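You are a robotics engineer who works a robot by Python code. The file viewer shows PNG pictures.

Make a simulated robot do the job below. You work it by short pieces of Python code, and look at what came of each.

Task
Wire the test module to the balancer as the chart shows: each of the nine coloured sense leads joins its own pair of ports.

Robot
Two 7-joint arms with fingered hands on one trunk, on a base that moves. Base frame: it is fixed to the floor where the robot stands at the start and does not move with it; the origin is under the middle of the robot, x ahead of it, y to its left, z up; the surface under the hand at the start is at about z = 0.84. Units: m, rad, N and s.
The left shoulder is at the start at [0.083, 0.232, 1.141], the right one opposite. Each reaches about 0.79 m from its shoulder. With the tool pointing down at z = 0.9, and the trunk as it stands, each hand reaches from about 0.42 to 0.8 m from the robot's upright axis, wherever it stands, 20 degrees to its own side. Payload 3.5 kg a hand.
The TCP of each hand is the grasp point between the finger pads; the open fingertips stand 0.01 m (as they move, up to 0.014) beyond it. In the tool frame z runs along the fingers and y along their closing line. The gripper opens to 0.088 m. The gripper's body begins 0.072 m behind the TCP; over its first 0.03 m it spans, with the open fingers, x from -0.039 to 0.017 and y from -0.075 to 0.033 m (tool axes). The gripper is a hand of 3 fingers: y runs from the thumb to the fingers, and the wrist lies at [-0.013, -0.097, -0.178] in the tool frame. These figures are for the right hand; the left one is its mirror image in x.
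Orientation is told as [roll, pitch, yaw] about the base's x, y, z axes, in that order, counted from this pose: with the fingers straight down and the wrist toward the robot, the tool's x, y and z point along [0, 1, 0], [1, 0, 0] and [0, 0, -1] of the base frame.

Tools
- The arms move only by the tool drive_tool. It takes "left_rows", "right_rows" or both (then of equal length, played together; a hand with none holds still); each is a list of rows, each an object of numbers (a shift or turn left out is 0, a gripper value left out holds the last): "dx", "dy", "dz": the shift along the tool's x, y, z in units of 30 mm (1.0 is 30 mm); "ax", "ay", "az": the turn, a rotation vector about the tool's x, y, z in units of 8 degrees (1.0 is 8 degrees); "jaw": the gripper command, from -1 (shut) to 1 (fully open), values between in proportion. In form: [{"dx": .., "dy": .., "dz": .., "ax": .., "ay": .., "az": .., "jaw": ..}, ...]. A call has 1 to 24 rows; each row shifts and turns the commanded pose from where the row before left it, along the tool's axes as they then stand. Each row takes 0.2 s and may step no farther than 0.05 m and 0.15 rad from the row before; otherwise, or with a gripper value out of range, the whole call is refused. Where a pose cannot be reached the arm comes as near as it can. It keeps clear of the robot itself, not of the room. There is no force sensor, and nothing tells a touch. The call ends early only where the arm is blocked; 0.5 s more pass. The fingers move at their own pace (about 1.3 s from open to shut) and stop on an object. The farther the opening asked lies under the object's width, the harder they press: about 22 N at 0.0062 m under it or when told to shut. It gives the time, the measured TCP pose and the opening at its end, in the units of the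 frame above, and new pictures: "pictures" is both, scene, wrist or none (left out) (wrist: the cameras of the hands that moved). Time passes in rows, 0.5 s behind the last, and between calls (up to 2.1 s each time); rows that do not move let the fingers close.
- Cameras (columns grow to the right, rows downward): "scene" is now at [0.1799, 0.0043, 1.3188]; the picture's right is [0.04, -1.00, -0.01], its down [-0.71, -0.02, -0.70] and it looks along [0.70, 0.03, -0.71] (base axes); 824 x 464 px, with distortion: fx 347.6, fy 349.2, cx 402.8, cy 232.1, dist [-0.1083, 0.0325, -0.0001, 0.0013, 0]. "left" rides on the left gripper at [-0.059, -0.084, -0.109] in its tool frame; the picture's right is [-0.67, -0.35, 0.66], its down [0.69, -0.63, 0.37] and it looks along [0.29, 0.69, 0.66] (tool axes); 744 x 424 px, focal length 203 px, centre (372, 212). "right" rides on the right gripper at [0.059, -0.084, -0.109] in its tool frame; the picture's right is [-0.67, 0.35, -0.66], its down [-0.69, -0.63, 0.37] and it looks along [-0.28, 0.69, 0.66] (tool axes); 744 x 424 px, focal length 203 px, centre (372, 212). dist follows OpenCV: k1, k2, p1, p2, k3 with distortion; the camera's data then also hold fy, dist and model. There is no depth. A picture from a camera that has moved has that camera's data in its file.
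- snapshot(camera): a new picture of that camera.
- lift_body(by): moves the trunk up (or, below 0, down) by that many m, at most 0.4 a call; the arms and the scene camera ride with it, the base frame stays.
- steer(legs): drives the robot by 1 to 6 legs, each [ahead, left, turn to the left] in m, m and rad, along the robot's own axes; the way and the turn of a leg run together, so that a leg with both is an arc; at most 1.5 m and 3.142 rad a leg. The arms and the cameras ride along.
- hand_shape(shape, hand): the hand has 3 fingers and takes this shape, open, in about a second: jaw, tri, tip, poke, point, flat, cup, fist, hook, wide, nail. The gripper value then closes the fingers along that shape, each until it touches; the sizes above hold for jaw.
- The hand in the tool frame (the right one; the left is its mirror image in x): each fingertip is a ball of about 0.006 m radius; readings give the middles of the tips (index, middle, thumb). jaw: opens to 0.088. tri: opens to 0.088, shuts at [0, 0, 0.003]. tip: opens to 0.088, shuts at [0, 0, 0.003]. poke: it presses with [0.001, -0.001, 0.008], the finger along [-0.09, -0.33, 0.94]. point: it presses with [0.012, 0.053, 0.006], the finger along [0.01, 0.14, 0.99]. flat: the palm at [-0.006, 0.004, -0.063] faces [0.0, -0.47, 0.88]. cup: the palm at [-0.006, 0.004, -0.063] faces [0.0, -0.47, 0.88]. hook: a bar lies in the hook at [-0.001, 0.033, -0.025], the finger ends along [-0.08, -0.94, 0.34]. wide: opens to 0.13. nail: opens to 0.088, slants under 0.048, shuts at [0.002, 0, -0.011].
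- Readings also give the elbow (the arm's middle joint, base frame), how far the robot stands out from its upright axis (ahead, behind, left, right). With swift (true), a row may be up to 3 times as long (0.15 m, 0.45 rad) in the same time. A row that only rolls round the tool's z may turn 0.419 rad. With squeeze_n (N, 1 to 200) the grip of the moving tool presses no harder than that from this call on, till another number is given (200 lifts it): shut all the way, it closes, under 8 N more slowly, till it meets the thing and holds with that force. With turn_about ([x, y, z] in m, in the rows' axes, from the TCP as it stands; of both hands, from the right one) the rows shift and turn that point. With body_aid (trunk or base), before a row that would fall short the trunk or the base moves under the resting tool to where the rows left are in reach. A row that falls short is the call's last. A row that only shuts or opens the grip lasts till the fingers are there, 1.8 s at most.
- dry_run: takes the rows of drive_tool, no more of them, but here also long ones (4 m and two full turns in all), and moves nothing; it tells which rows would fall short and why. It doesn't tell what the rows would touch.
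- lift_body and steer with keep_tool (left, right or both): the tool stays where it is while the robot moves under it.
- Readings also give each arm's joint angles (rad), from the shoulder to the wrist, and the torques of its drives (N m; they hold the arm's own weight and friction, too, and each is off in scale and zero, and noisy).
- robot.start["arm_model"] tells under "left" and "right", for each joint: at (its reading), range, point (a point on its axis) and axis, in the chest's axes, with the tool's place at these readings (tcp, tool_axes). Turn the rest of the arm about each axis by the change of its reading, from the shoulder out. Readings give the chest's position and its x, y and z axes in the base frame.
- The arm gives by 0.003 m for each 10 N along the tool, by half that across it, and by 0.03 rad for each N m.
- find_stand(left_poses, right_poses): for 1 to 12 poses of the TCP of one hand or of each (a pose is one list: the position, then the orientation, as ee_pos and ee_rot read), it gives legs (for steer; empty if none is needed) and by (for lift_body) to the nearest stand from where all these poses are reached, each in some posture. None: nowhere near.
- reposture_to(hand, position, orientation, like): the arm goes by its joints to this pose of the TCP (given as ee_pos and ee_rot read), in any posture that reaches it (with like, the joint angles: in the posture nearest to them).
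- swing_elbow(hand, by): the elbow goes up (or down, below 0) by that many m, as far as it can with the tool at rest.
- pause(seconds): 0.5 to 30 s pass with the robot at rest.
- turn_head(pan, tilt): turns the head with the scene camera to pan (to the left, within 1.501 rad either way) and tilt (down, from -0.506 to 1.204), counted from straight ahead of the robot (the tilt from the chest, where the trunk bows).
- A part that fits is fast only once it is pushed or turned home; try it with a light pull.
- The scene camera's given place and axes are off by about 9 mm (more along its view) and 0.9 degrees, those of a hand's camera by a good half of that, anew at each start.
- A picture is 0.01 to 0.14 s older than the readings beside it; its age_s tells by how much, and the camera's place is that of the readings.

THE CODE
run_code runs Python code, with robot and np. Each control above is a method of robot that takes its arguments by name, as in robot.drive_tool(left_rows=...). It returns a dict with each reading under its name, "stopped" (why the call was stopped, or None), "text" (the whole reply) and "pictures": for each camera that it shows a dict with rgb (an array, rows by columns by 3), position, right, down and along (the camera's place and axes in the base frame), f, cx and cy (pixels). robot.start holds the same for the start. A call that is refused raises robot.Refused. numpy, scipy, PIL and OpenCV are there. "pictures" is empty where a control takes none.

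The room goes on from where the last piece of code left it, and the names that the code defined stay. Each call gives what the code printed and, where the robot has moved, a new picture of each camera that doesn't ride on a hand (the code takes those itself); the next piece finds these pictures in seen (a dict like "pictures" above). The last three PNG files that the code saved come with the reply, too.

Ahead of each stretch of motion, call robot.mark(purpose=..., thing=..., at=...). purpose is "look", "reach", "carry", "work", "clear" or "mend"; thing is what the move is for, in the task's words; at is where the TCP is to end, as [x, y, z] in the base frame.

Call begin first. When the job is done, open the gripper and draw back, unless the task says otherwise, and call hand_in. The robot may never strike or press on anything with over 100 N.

Request:
begin()

```text
The code runs in /workdir/runs/start0.
time: 0.0
left_ee_pos: [0.4767, 0.2172, 1.2616]
left_ee_rot: [-0.002, 0.002, -0.001]
left_finger_gap: 0.0877
left_shape: jaw
left_fingertips: [[-0.0049, 0.0486, 0.0018], [0.0087, 0.0502, 0.0036], [-0.0001, -0.0495, 0.0014]]
left_joint angles: [2.091, 1.326, -1.002, 1.756, 2.386, -2.187, 1.695]
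left_joint torques: [9.61, 0.71, 5.29, -2.82, -0.2, -0.06, 0.03]
left_elbow: [0.2585, 0.4361, 1.2835]
right_ee_pos: [0.4243, -0.0867, 1.1762]
right_ee_rot: [0.002, 0.003, 0.0]
right_finger_gap: 0.0877
right_shape: jaw
right_fingertips: [[0.0044, 0.0489, 0.0018], [-0.0088, 0.0498, 0.0032], [-0.0002, -0.0497, 0.0006]]
right_joint angles: [2.332, 1.141, -1.365, 2.084, -2.068, 1.855, -2.267]
right_joint torques: [6.61, 1.78, 3.33, -2.83, -0.51, -0.3, 0.0]
right_elbow: [0.2695, -0.3811, 1.3251]
trunk travel left (down, up): [-0.2, 0.255]
robot x, y, heading: [0.0005, 0.0017, 0.006]
stands out: [0.541, 0.23, 0.506, 0.441]
chest position: [0.0245, 0.0003, 1.1223]
chest axes: [[0.9848, -0.0001, -0.1739], [0.0, 1.0, -0.0004], [0.1739, 0.0004, 0.9848]]
head pan, tilt: [0.038, 0.618]
at 0 s; pictures: scene
```

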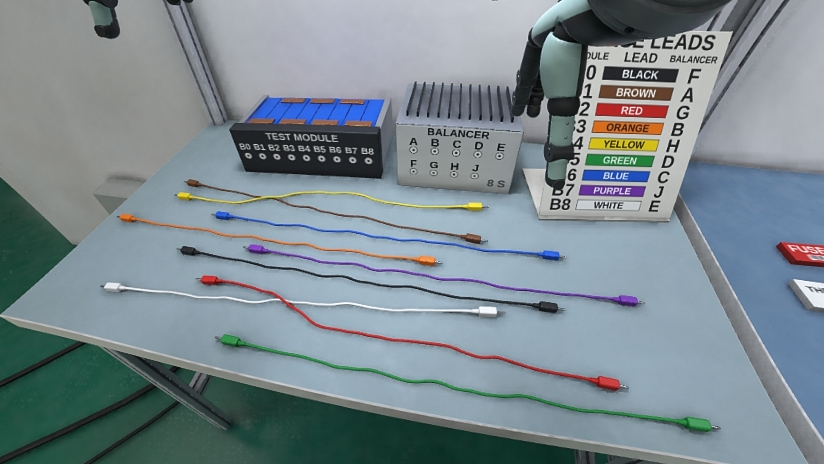

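```python
import numpy as np, cv2, json
from PIL import Image
s=robot.start
for k,v in s.items():
    if k not in('pictures','text'): print(k, v)
p=s['pictures']['scene']
print({k:v for k,v in p.items() if k!='rgb'})
im=p['rgb']
Image.fromarray(im).save('s0.png')
Image.fromarray(im[60:260,200:540]).resize((1700,1000),Image.LANCZOS).save('a.png')
Image.fromarray(im[10:240,500:760]).resize((1300,1150),Image.LANCZOS).save('b.png')
print([m for m in dir(robot) if not m.startswith('_')])
```

```text
stopped None
time 0.0
left_ee_pos [0.4767, 0.2172, 1.2616]
left_ee_rot [-0.002, 0.002, -0.001]
left_finger_gap 0.0877
left_shape jaw
left_fingertips [[-0.0049, 0.0486, 0.0018], [0.0087, 0.0502, 0.0036], [-0.0001, -0.0495, 0.0014]]
left_joint angles [2.091, 1.326, -1.002, 1.756, 2.386, -2.187, 1.695]
left_joint torques [9.61, 0.71, 5.29, -2.82, -0.2, -0.06, 0.03]
left_elbow [0.2585, 0.4361, 1.2835]
right_ee_pos [0.4243, -0.0867, 1.1762]
right_ee_rot [0.002, 0.003, 0.0]
right_finger_gap 0.0877
right_shape jaw
right_fingertips [[0.0044, 0.0489, 0.0018], [-0.0088, 0.0498, 0.0032], [-0.0002, -0.0497, 0.0006]]
right_joint angles [2.332, 1.141, -1.365, 2.084, -2.068, 1.855, -2.267]
right_joint torques [6.61, 1.78, 3.33, -2.83, -0.51, -0.3, 0.0]
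right_elbow [0.2695, -0.3811, 1.3251]
trunk travel left (down, up) [-0.2, 0.255]
robot x, y, heading [0.0005, 0.0017, 0.006]
stands out [0.541, 0.23, 0.506, 0.441]
chest position [0.0245, 0.0003, 1.1223]
chest axes [[0.9848, -0.0001, -0.1739], [0.0, 1.0, -0.0004], [0.1739, 0.0004, 0.9848]]
head pan, tilt [0.038, 0.618]
arm_model {'left': {'at': [2.09108, 1.32732, -1.00234, 1.75563, 2.38639, -2.18602, 1.69471], 'range': [[-1.15192, 2.96706], [-0.40143, 2.56563], [-2.56563, 2.56563], [0.03491, 2.51327], [-2.86234, 2.86234], [-2.86234, 2.86234], [-3.00197, 3.00197]], 'point': [[0.0363, 0.1726, 0.0008], [0.0535, 0.2311, 0.0294], [0.0939, 0.2981, 0.0746], [0.1984, 0.4353, 0.1991], [0.2375, 0.381, 0.2678], [0.2896, 0.2283, 0.3762], [0.3299, 0.2283, 0.3388]], 'axis': [[0.001, -0.9552, -0.2959], [-0.4997, -0.2568, 0.8273], [-0.4471, -0.7415, -0.5003], [0.8205, -0.1173, -0.5595], [-0.2679, 0.7856, -0.5577], [-0.9511, 0.1063, -0.2901], [-0.7333, 0.0001, 0.6799]], 'slides': [False, False, False, False, False, False, False], 'tcp': [0.4163, 0.2156, 0.2183], 'tool_axes': [[-0.0006, 1.0, -0.0007], [0.9843, 0.0007, 0.1765], [0.1765, -0.0006, -0.9843]]}, 'right': {'at': [2.33124, 1.14214, -1.36397, 2.08305, -2.06891, 1.85563, -2.26666], 'range': [[-1.15192, 2.96706], [-0.40143, 2.56563], [-2.56563, 2.56563], [0.03491, 2.51327], [-2.86234, 2.86234], [-2.86234, 2.86234], [-3.00197, 3.00197]], 'point': [[0.0363, -0.1735, 0.0007], [0.0506, -0.2309, 0.0328], [0.0941, -0.2831, 0.0925], [0.2065, -0.3812, 0.2441], [0.2333, -0.2933, 0.2717], [0.2529, -0.1002, 0.2819], [0.2932, -0.1001, 0.2445]], 'axis': [[-0.0009, -0.9555, 0.2951], [0.6914, -0.2138, -0.6901], [0.4805, -0.5773, 0.6602], [-0.7875, 0.0474, 0.6145], [0.101, 0.9935, 0.0528], [-0.0862, 0.5561, -0.8266], [0.7327, 0.0013, -0.6806]], 'slides':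 [False, False, False, False, False, False, False], 'tcp': [0.3795, -0.0872, 0.1239], 'tool_axes': [[-0.0006, 1.0, 0.0013], [0.9845, 0.0004, 0.1755], [0.1755, 0.0014, -0.9845]]}}
{'position': array([0.1799, 0.0043, 1.3188]), 'right': array([ 0.0375, -0.9993, -0.0062]), 'down': array([-0.712 , -0.0224, -0.7018]), 'along': array([ 0.7011,  0.0307, -0.7124]), 'f': 347.6, 'cx': 402.8, 'cy': 232.1, 'fy': 349.2, 'dist': array([-1.083e-01,  3.250e-02, -1.000e-04,  1.300e-03,  0.000e+00]), 'model': 'radial', 'age_s': 0.11}
['Refused', 'start']
at 0 s; pictures: s0.png, a.png, b.png
```

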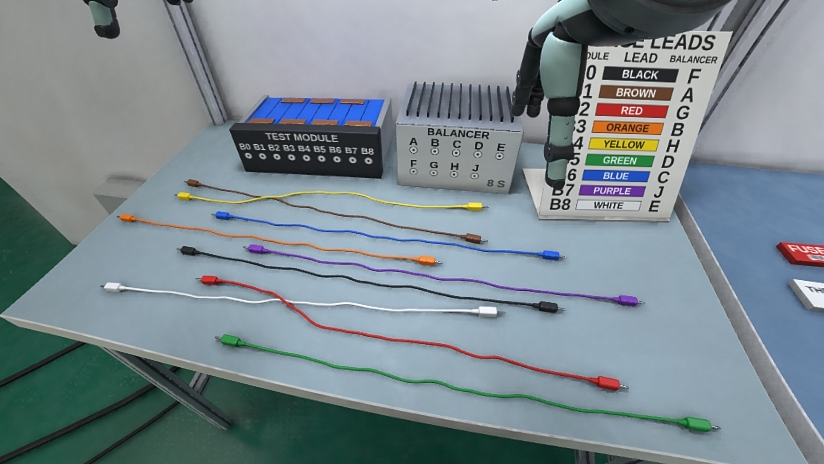

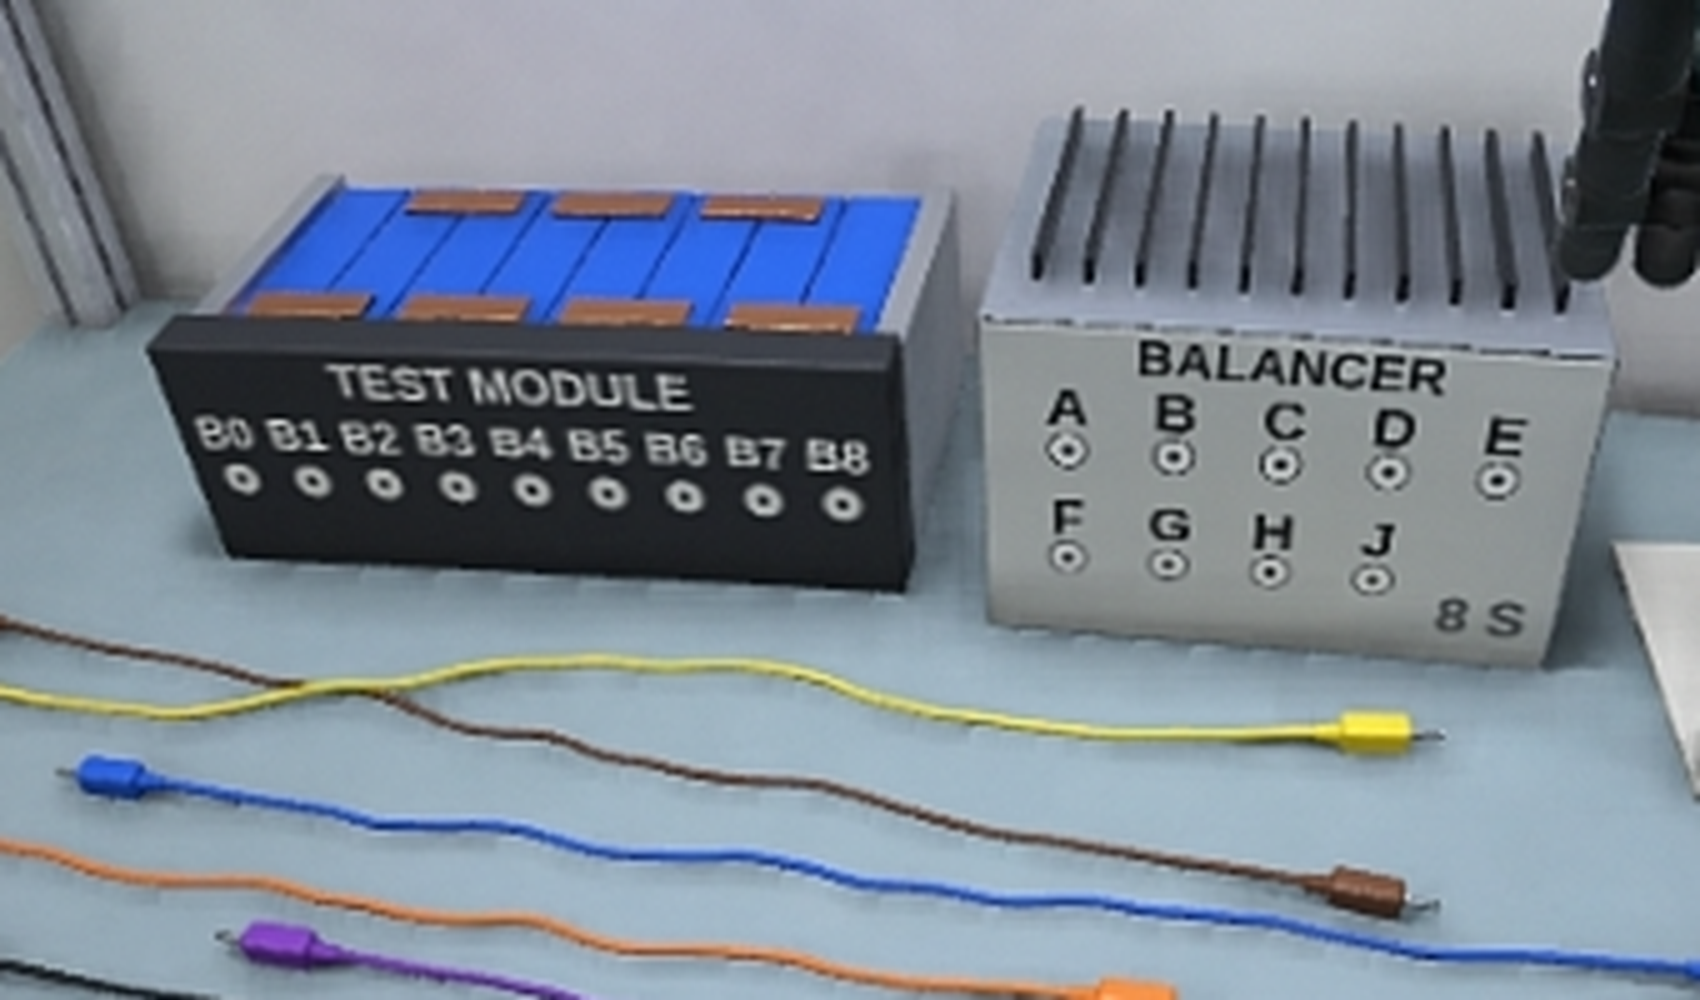

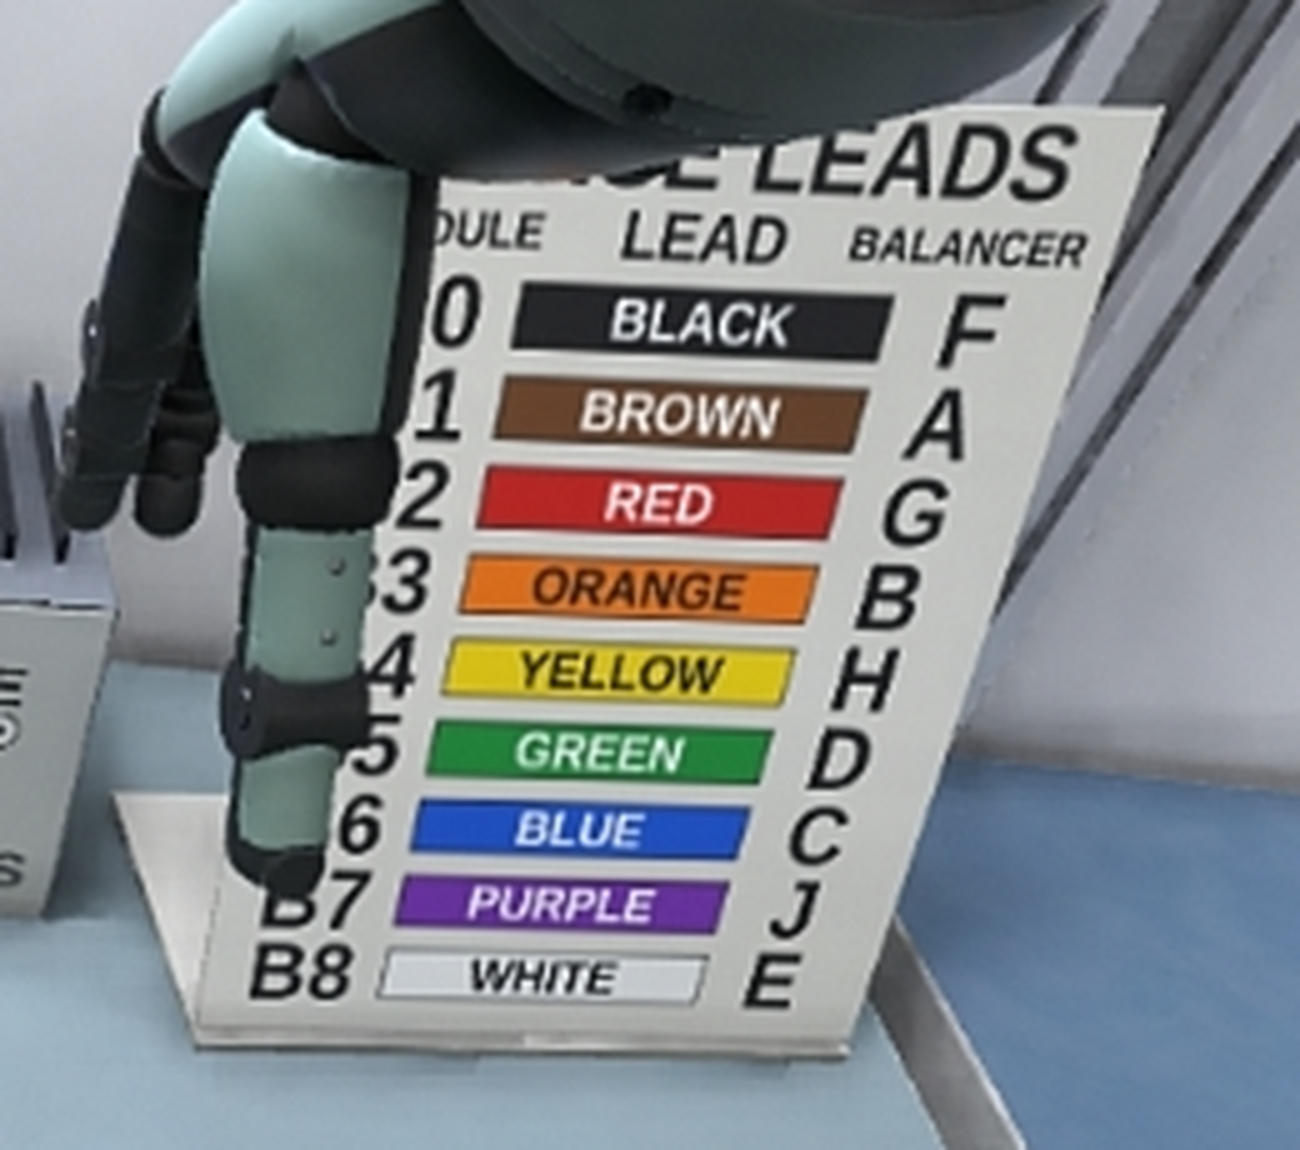

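```python
P={}
for c in ['scene','left','right']:
    r=robot.snapshot(camera=c)
    P[c]=r['pictures'][c]
    print(c,{k:v for k,v in P[c].items() if k!='rgb'})
    Image.fromarray(P[c]['rgb']).resize((P[c]['rgb'].shape[1]*2,P[c]['rgb'].shape[0]*2),Image.LANCZOS).save(c+'0.png')
print(r.keys()); print(r['text'])
```

```text
scene {'position': array([0.1799, 0.0043, 1.3188]), 'right': array([ 0.0375, -0.9993, -0.0062]), 'down': array([-0.712 , -0.0224, -0.7018]), 'along': array([ 0.7011,  0.0307, -0.7124]), 'f': 347.6, 'cx': 402.8, 'cy': 232.1, 'fy': 349.2, 'dist': array([-1.083e-01,  3.250e-02, -1.000e-04,  1.300e-03,  0.000e+00]), 'model': 'radial', 'age_s': 0.11}
left {'position': array([0.3922, 0.1562, 1.3712]), 'right': array([-0.3496, -0.6703, -0.6546]), 'down': array([-0.6303,  0.6851, -0.365 ]), 'along': array([ 0.6933,  0.285 , -0.6619]), 'f': 203.4, 'cx': 372.0, 'cy': 212.0, 'age_s': 0.103}
right {'position': array([ 0.3388, -0.0284,  1.2861]), 'right': array([ 0.3491, -0.67  ,  0.6551]), 'down': array([-0.6296, -0.6855, -0.3656]), 'along': array([ 0.694 , -0.2848, -0.6612]), 'f': 203.4, 'cx': 372.0, 'cy': 212.0, 'age_s': 0.101}
dict_keys(['stopped', 'text', 'taken', 'pictures'])
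taken
at 0 s; pictures: scene0.png, left0.png, right0.png
```

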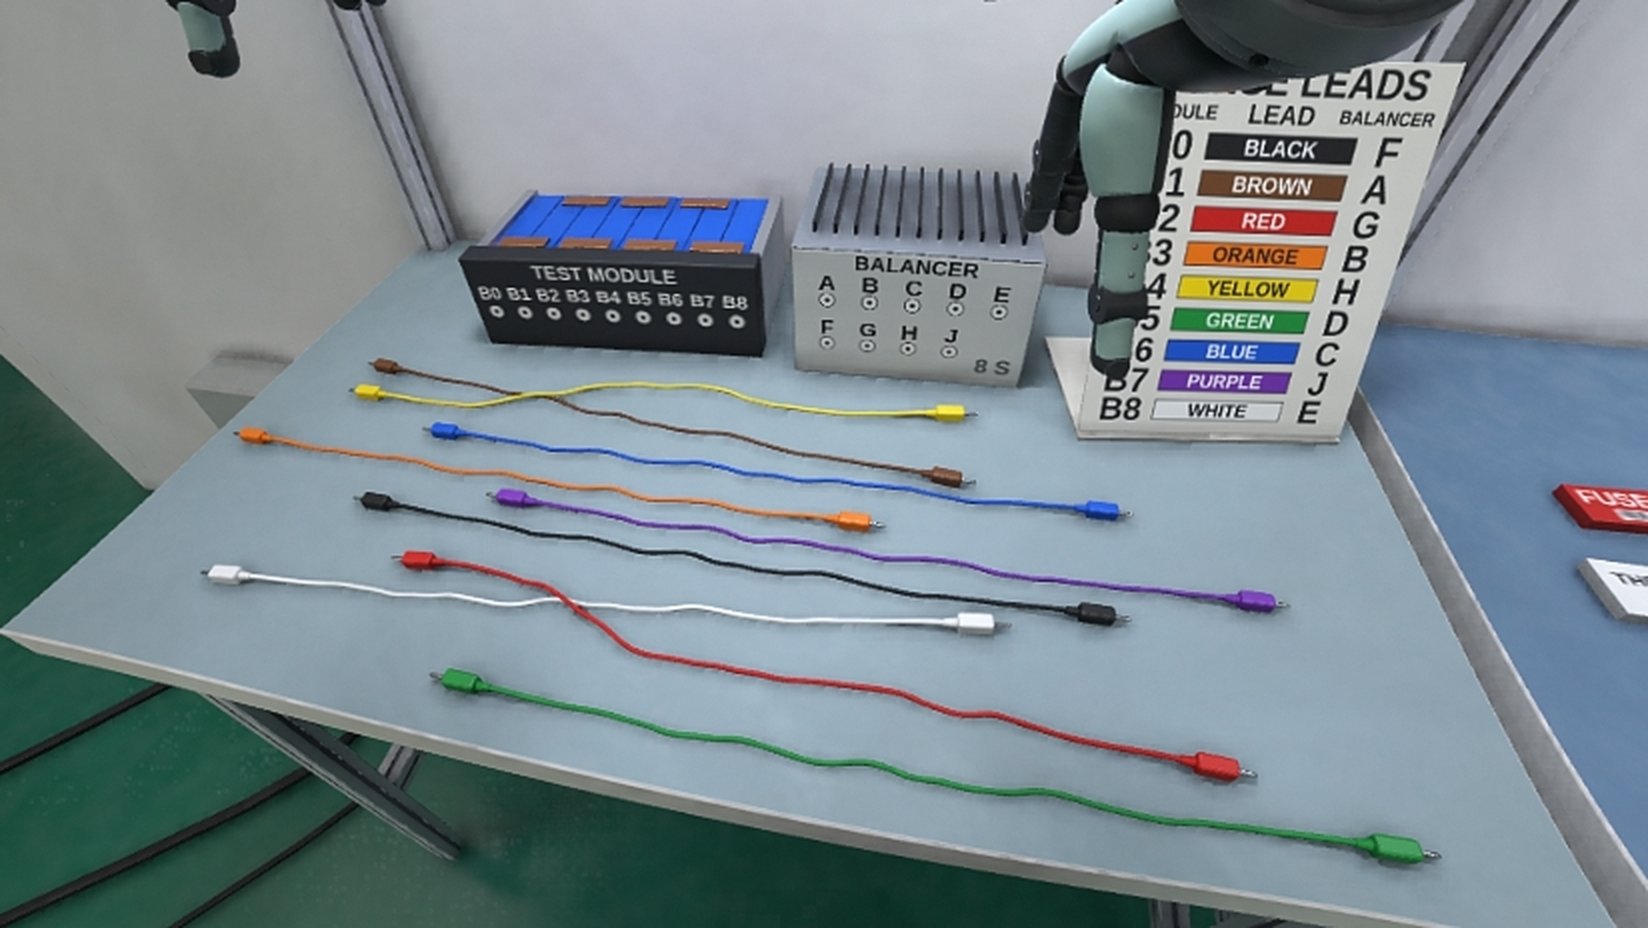

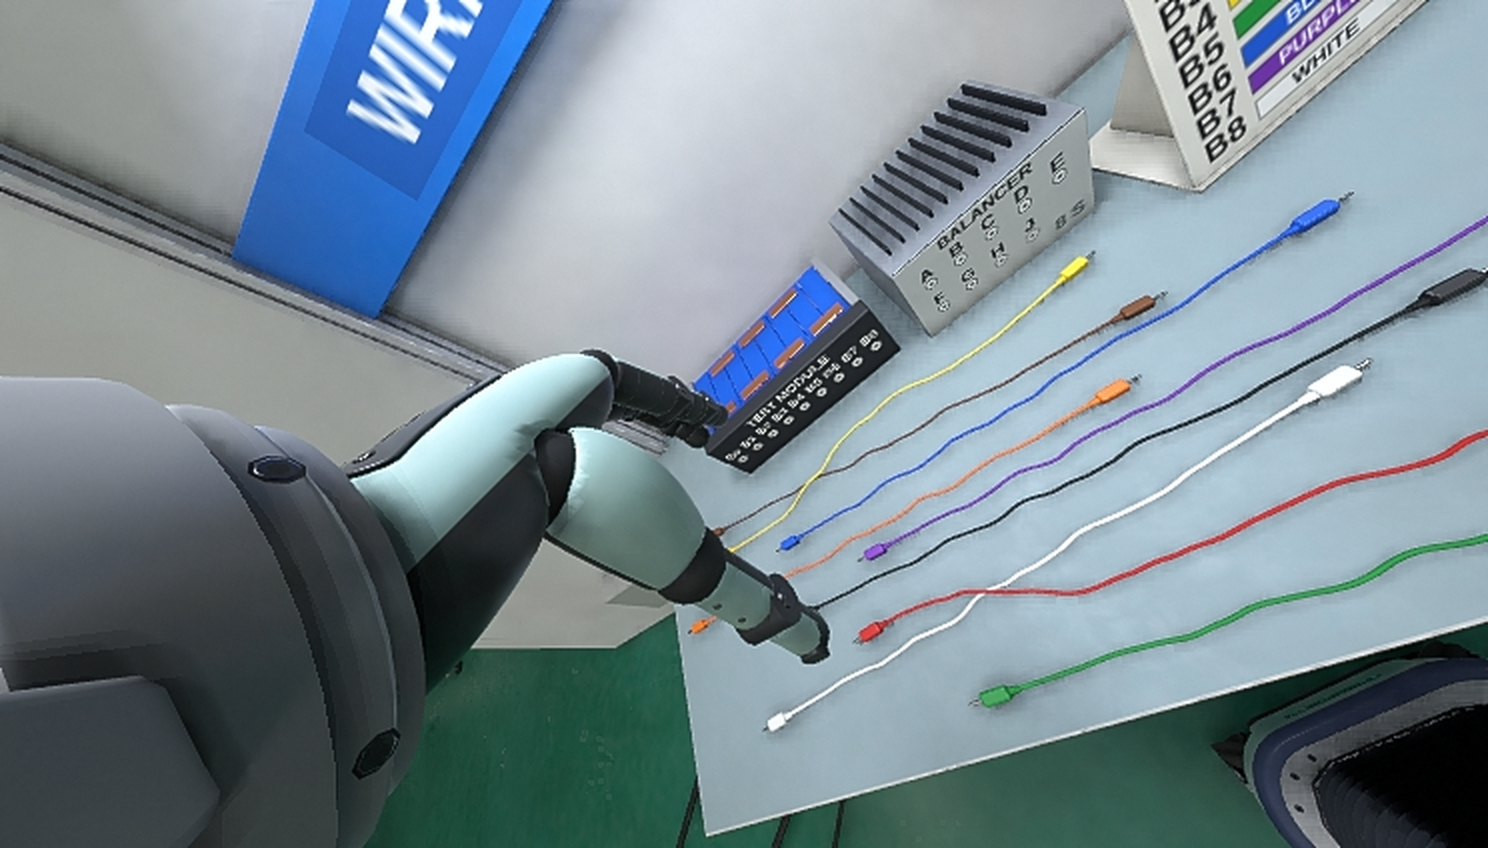

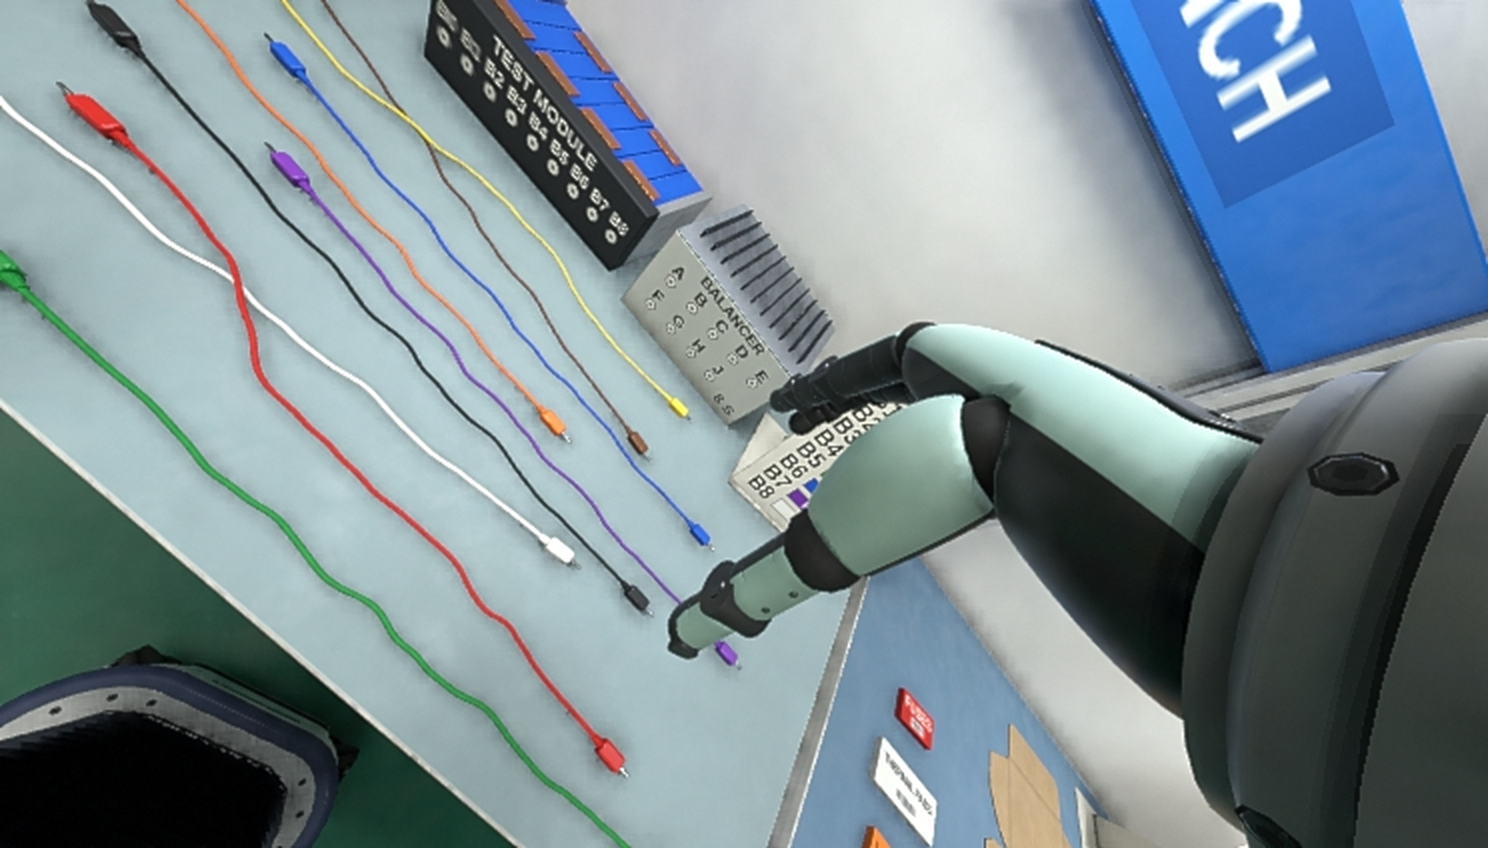

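```python
lib = r'''
import numpy as np, cv2, pickle
from PIL import Image, ImageDraw
from scipy.spatial.transform import Rotation as Rot
from scipy.optimize import least_squares
np.set_printoptions(precision=4,suppress=True,linewidth=160)
R0=np.array([[0,1,0],[1,0,0],[0,0,-1.]]).T
def rpy2R(r): return Rot.from_euler('xyz',r).as_matrix()@R0
def R2rpy(R): return Rot.from_matrix(R@R0.T).as_euler('xyz')
def camR(p):
    M=np.array([p['right'],p['down'],p['along']]).T
    u,s,vt=np.linalg.svd(M); return u@vt
def proj(p,X):
    X=np.atleast_2d(np.array(X,float))
    c=(X-p['position'])@camR(p)
    x=c[:,0]/c[:,2]; y=c[:,1]/c[:,2]
    if 'dist' in p:
        k1,k2,p1,p2,k3=p['dist']; r2=x*x+y*y
        d=1+k1*r2+k2*r2*r2+k3*r2**3
        x,y=x*d+2*p1*x*y+p2*(r2+2*x*x), y*d+p1*(r2+2*y*y)+2*p2*x*y
    return np.stack([x*p['f']+p['cx'],y*p.get('fy',p['f'])+p['cy']],1)
def ray(p,uv):
    uv=np.atleast_2d(np.array(uv,float))
    x0=(uv[:,0]-p['cx'])/p['f']; y0=(uv[:,1]-p['cy'])/p.get('fy',p['f'])
    x,y=x0.copy(),y0.copy()
    if 'dist' in p:
        k1,k2,p1,p2,k3=p['dist']
        for i in range(40):
            r2=x*x+y*y; d=1+k1*r2+k2*r2*r2+k3*r2**3
            x,y=(x0-2*p1*x*y-p2*(r2+2*x*x))/d,(y0-p1*(r2+2*y*y)-2*p2*x*y)/d
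    d=np.stack([x,y,np.ones_like(x)],1)@camR(p).T
    return d/np.linalg.norm(d,axis=1)[:,None]
def onz(p,uv,z):
    d=ray(p,uv); t=(z-p['position'][2])/d[:,2]
    return p['position']+d*t[:,None]
def onplane(p,uv,P0,n):
    d=ray(p,uv); t=((np.array(P0)-p['position'])@n)/(d@n)
    return p['position']+d*t[:,None]
def tri(obs):
    A=np.zeros((3,3));b=np.zeros(3)
    for p,uv in obs:
        d=ray(p,uv)[0];M=np.eye(3)-np.outer(d,d);A+=M;b+=M@p['position']
    X=np.linalg.solve(A,b)
    return X,[np.round(proj(p,X)[0]-np.array(uv),1) for p,uv in obs]
def crop(p,x0,y0,x1,y1,s=8,marks=None,step=10,name=None,gamma=1.0,lines=None):
    im=p['rgb'] if isinstance(p,dict) else p
    x0,y0,x1,y1=[int(round(v)) for v in (x0,y0,x1,y1)]
    M=np.array([[s,0,-s*x0],[0,s,-s*y0]],float)
    o=cv2.warpAffine(im,M,((x1-x0)*s,(y1-y0)*s),flags=cv2.INTER_CUBIC)
    if gamma!=1: o=(255*(o/255.)**gamma).astype(np.uint8)
    I=Image.fromarray(o);D=ImageDraw.Draw(I)
    if step:
        for x in range((x0//step+1)*step,x1,step):
            D.line([((x-x0)*s,0),((x-x0)*s,8)],fill=(255,0,0));D.text(((x-x0)*s+2,8),str(x),fill=(255,0,0))
        for y in range((y0//step+1)*step,y1,step):
            D.line([(0,(y-y0)*s),(8,(y-y0)*s)],fill=(255,0,0));D.text((10,(y-y0)*s-5),str(y),fill=(255,0,0))
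    if marks is not None:
        for m in np.atleast_2d(marks):
            u,v=(m[0]-x0)*s,(m[1]-y0)*s
            D.line([(u-4,v),(u+4,v)],fill=(255,0,255));D.line([(u,v-4),(u,v+4)],fill=(255,0,255))
    if lines is not None:
        for L in lines:
            D.line([((m[0]-x0)*s,(m[1]-y0)*s) for m in L],fill=(255,0,255))
    if name: I.save(name)
    return I
def sheet(ims,cols,name):
    w=max(i.width for i in ims);h=max(i.height for i in ims);rows=(len(ims)+cols-1)//cols
    S=Image.new('RGB',(cols*(w+4),rows*(h+4)),(255,255,255))
    for k,i in enumerate(ims): S.paste(i,((k%cols)*(w+4),(k//cols)*(h+4)))
    S.save(name)
'''
open('lib.py','w').write(lib); exec(lib)
pickle.dump(P,open('P0.pkl','wb'))
crop(P['scene'],225,115,530,200,6,name='a.png')
crop(P['left'],345,45,555,245,6,name='b.png')
crop(P['right'],205,0,405,220,6,name='c.png')
```

```text
at 0 s; pictures: a.png, b.png, c.png
```

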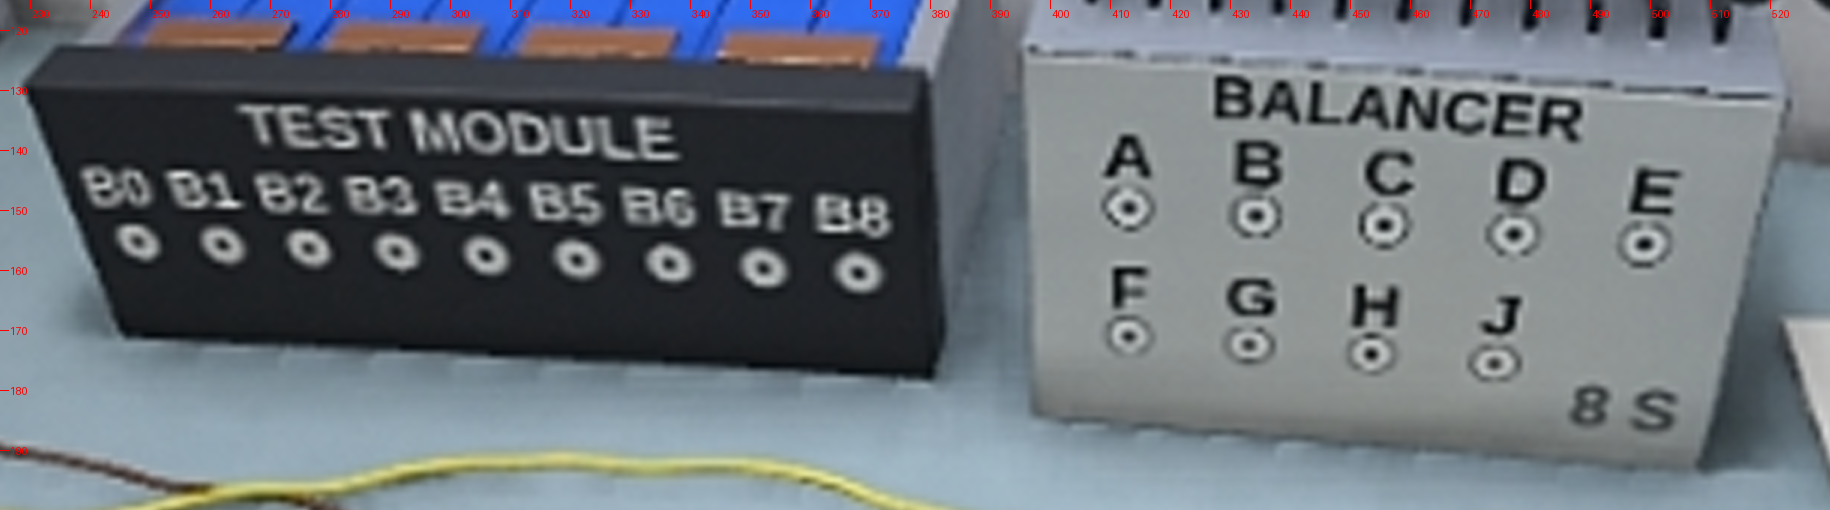

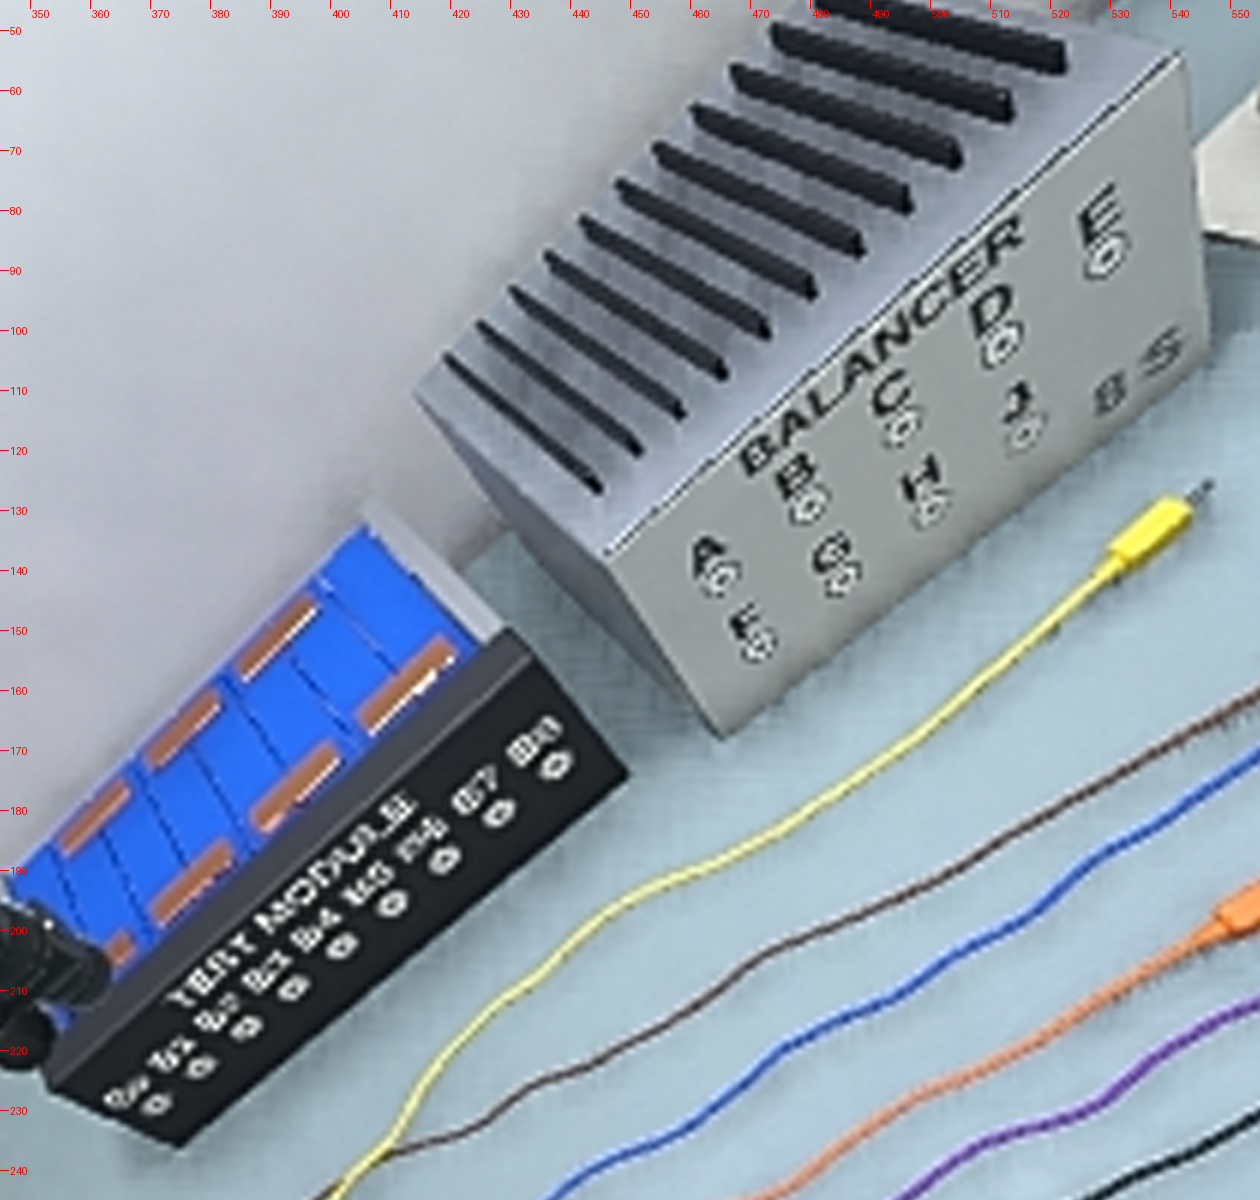

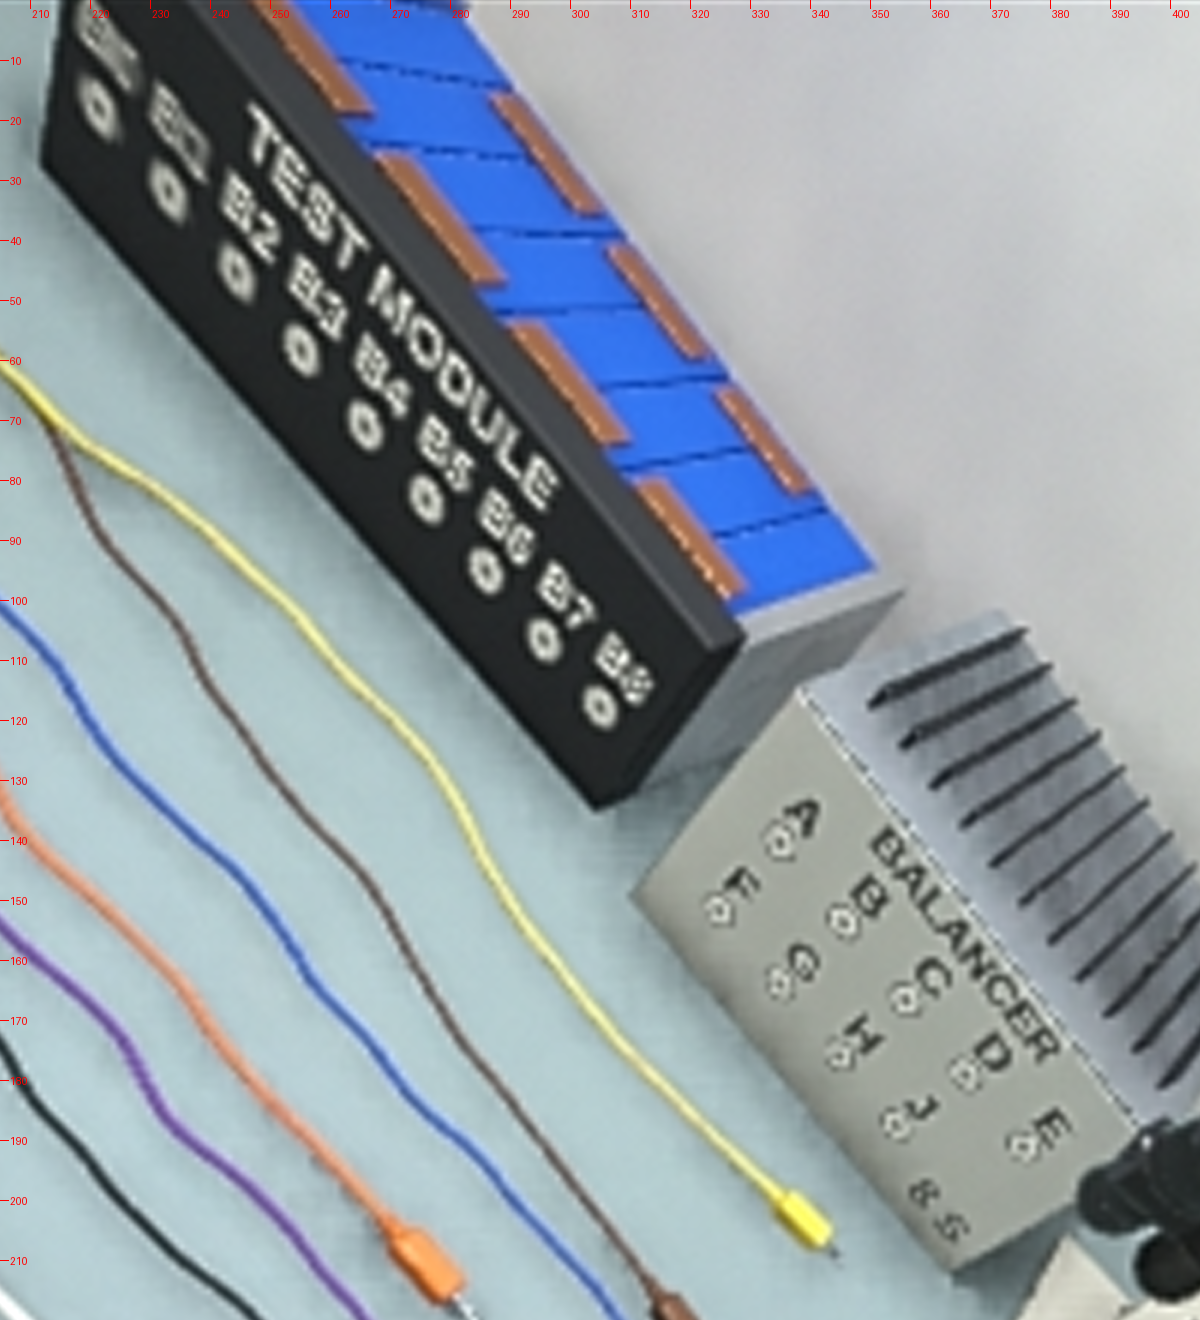

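```python
def cv_(pts,x0,y0,s): return [(x0+u/s,y0+v/s) for u,v in pts]
names=['B%d'%i for i in range(9)]+list('ABCDEFGHJ')+['m_bl','m_br','m_tl','m_tr','b_bl','b_br','b_tl','b_tr']
sc=cv_([(138,242),(223,245),(309,248),(397,252),(487,256),(578,259),(670,263),(764,268),(858,272),(1129,207),(1256,215),(1384,224),(1514,234),(1645,244),(1128,335),(1249,344),(1372,353),(1494,362),(124,335),(935,378),(27,83),(912,110),(1033,412),(1698,468),(1027,50),(1783,98)],225,115,6)
lf=cv_([(156,1104),(201,1066),(246,1027),(293,988),(342,946),(392,904),(444,859),(498,813),(555,765),(719,577),(807,505),(901,426),(1000,344),(1105,257),(757,643),(841,578),(930,509),(1024,434),(178,1149),(630,773),(49,1085),(531,655),(722,741),(1211,355),(606,555),(1182,52)],345,45,6)
rt=cv_([(98,107),(169,190),(237,272),(302,350),(365,426),(427,499),(486,571),(544,639),(600,706),(780,841),(843,920),(905,998),(964,1072),(1022,1144),(719,910),(780,983),(840,1055),(896,1123),(40,167),(596,812),(np.nan,np.nan),(712,651),(630,895),(953,1278),(799,690),(np.nan,np.nan)],205,0,6)
OB={}
for n,a,b,c in zip(names,sc,lf,rt):
    o=[(k,uv) for k,uv in zip(['scene','left','right'],[a,b,c]) if np.isfinite(uv[0])]
    OB[n]=o
    X,res=tri([(P[k],uv) for k,uv in o]); print(n,X,res)
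plugs0={'brown':[(192,183),(473,238)],'yellow':[(184,196),(475,206)],'blue':[(222,215),(551,255)],'orange':[(127,217),(427,260)],'purple':[(256,249),(628,300)],'black':[(188,250),(548,306)],'red':[(209,280),(608,383)],'white':[(112,287),(488,312)],'green':[(230,340),(698,424)]}
for c in ['scene','left','right']:
    ims=[]
    for col,(a,b) in plugs0.items():
        for side,uv in zip('LR',(a,b)):
            X=onz(P['scene'],uv,0.845)[0]
            u,v=proj(P[c],X)[0]
            I=crop(P[c],u-22,v-17,u+22,v+17,8,step=10); ImageDraw.Draw(I).text((200,255),col+side+' %d %d'%(round(u-22),round(v-17)),fill=(0,0,0)); ims.append(I)
            if c=='scene':print(col,side,X)
    sheet(ims,5,c+'_pl.png')
```

```text
B0 [0.8445 0.3957 0.8896] [array([-1.8, -1.6]), array([ 0. , -1.1]), array([-1.1,  2.4])]
B1 [0.8404 0.3592 0.8906] [array([-1.8, -1.5]), array([-0. , -1.2]), array([-1.2,  2.3])]
B2 [0.8387 0.3245 0.8896] [array([-1.7, -1.2]), array([-0. , -1.2]), array([-1.2,  2. ])]
B3 [0.8358 0.2894 0.8891] [array([-1.9, -1. ]), array([-0. , -1.4]), array([-1.2,  1.9])]
B4 [0.833  0.2539 0.8888] [array([-2. , -0.9]), array([-0. , -1.5]), array([-1.1,  1.8])]
B5 [0.8306 0.2188 0.8885] [array([-2.1, -0.6]), array([-0. , -1.8]), array([-1.1,  1.7])]
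B6 [0.8285 0.1837 0.8875] [array([-2.1, -0.3]), array([ 0. , -1.9]), array([-1. ,  1.5])]
B7 [0.8263 0.1484 0.8869] [array([-2.3, -0.2]), array([ 0., -2.]), array([-1. ,  1.5])]
B8 [0.8228 0.1129 0.8872] [array([-2.3,  0. ]), array([-0. , -2.2]), array([-1. ,  1.3])]
A [0.7957 0.0137 0.9322] [array([-2.5,  0.5]), array([ 0.1, -2.8]), array([-0.9,  1.2])]
B [ 0.7907 -0.0288  0.9321] [array([-2.8,  0.9]), array([ 0.2, -3.3]), array([-0.9,  1.2])]
C [ 0.7864 -0.072   0.9316] [array([-2.8,  1.2]), array([ 0.3, -3.5]), array([-0.9,  1. ])]
D [ 0.7819 -0.1148  0.9311] [array([-3.1,  1.4]), array([ 0.4, -4. ]), array([-0.8,  1. ])]
E [ 0.7777 -0.1579  0.9305] [array([-3.4,  1.7]), array([ 0.7, -4.7]), array([-0.8,  1. ])]
F [0.7985 0.0134 0.8769] [array([-2.4,  0.6]), array([ 0.1, -2.3]), array([-0.6,  1. ])]
G [ 0.7933 -0.0295  0.8769] [array([-2.7,  0.9]), array([ 0.2, -2.8]), array([-0.7,  1. ])]
H [ 0.7886 -0.0727  0.8766] [array([-2.9,  1.2]), array([ 0.3, -3.5]), array([-0.9,  1. ])]
J [ 0.7825 -0.1149  0.8778] [array([-3.1,  1.4]), array([ 0.4, -3.8]), array([-0.8,  1. ])]
m_bl [0.8504 0.42   0.8411] [array([-1.9, -1.3]), array([ 0.1, -1.1]), array([-0.9,  2.1])]
m_br [0.8257 0.088  0.8377] [array([-2.5, -0. ]), array([ 0.1, -2. ]), array([-0.6,  1.4])]
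m_tl [0.8534 0.4209 0.9489] [array([-0.5,  0.2]), array([ 0.1, -0.3])]
m_tr [0.8241 0.0888 0.9523] [array([-2.1,  0.4]), array([-0. , -2.6]), array([-1.2,  1.1])]
b_bl [0.7994 0.0488 0.8405] [array([-2.5,  0.7]), array([ 0.1, -2.5]), array([-0.8,  1. ])]
b_br [ 0.7815 -0.1979  0.8312] [array([-2.5,  2.1]), array([ 0.9, -4.5]), array([-1.1,  0.2])]
b_tl [0.7944 0.0467 0.9912] [array([-2.3,  0.4]), array([-0. , -2.9]), array([-1.2,  1.3])]
b_tr [ 0.7703 -0.1906  0.987 ] [array([-3.4,  3.4]), array([ 1.3, -5.2])]
brown L [0.7916 0.5261 0.845 ]
brown R [ 0.6348 -0.1082  0.845 ]
yellow L [0.7442 0.5222 0.845 ]
yellow R [ 0.7264 -0.1219  0.845 ]
blue L [0.6842 0.4039 0.845 ]
blue R [ 0.5964 -0.2473  0.845 ]
orange L [0.6729 0.6217 0.845 ]
orange R [ 0.5784 -0.0208  0.845 ]
purple L [0.5935 0.2975 0.845 ]
purple R [ 0.5006 -0.3544  0.845 ]
black L [0.5857 0.4326 0.845 ]
black R [ 0.4876 -0.2147  0.845 ]
red L [0.5186 0.3593 0.845 ]
red R [ 0.3629 -0.2703  0.845 ]
white L [0.4937 0.5366 0.845 ]
white R [ 0.4749 -0.1158  0.845 ]
green L [0.4097 0.2781 0.845 ]
green R [ 0.3089 -0.3723  0.845 ]
at 0 s; pictures: scene_pl.png, left_pl.png, right_pl.png
```

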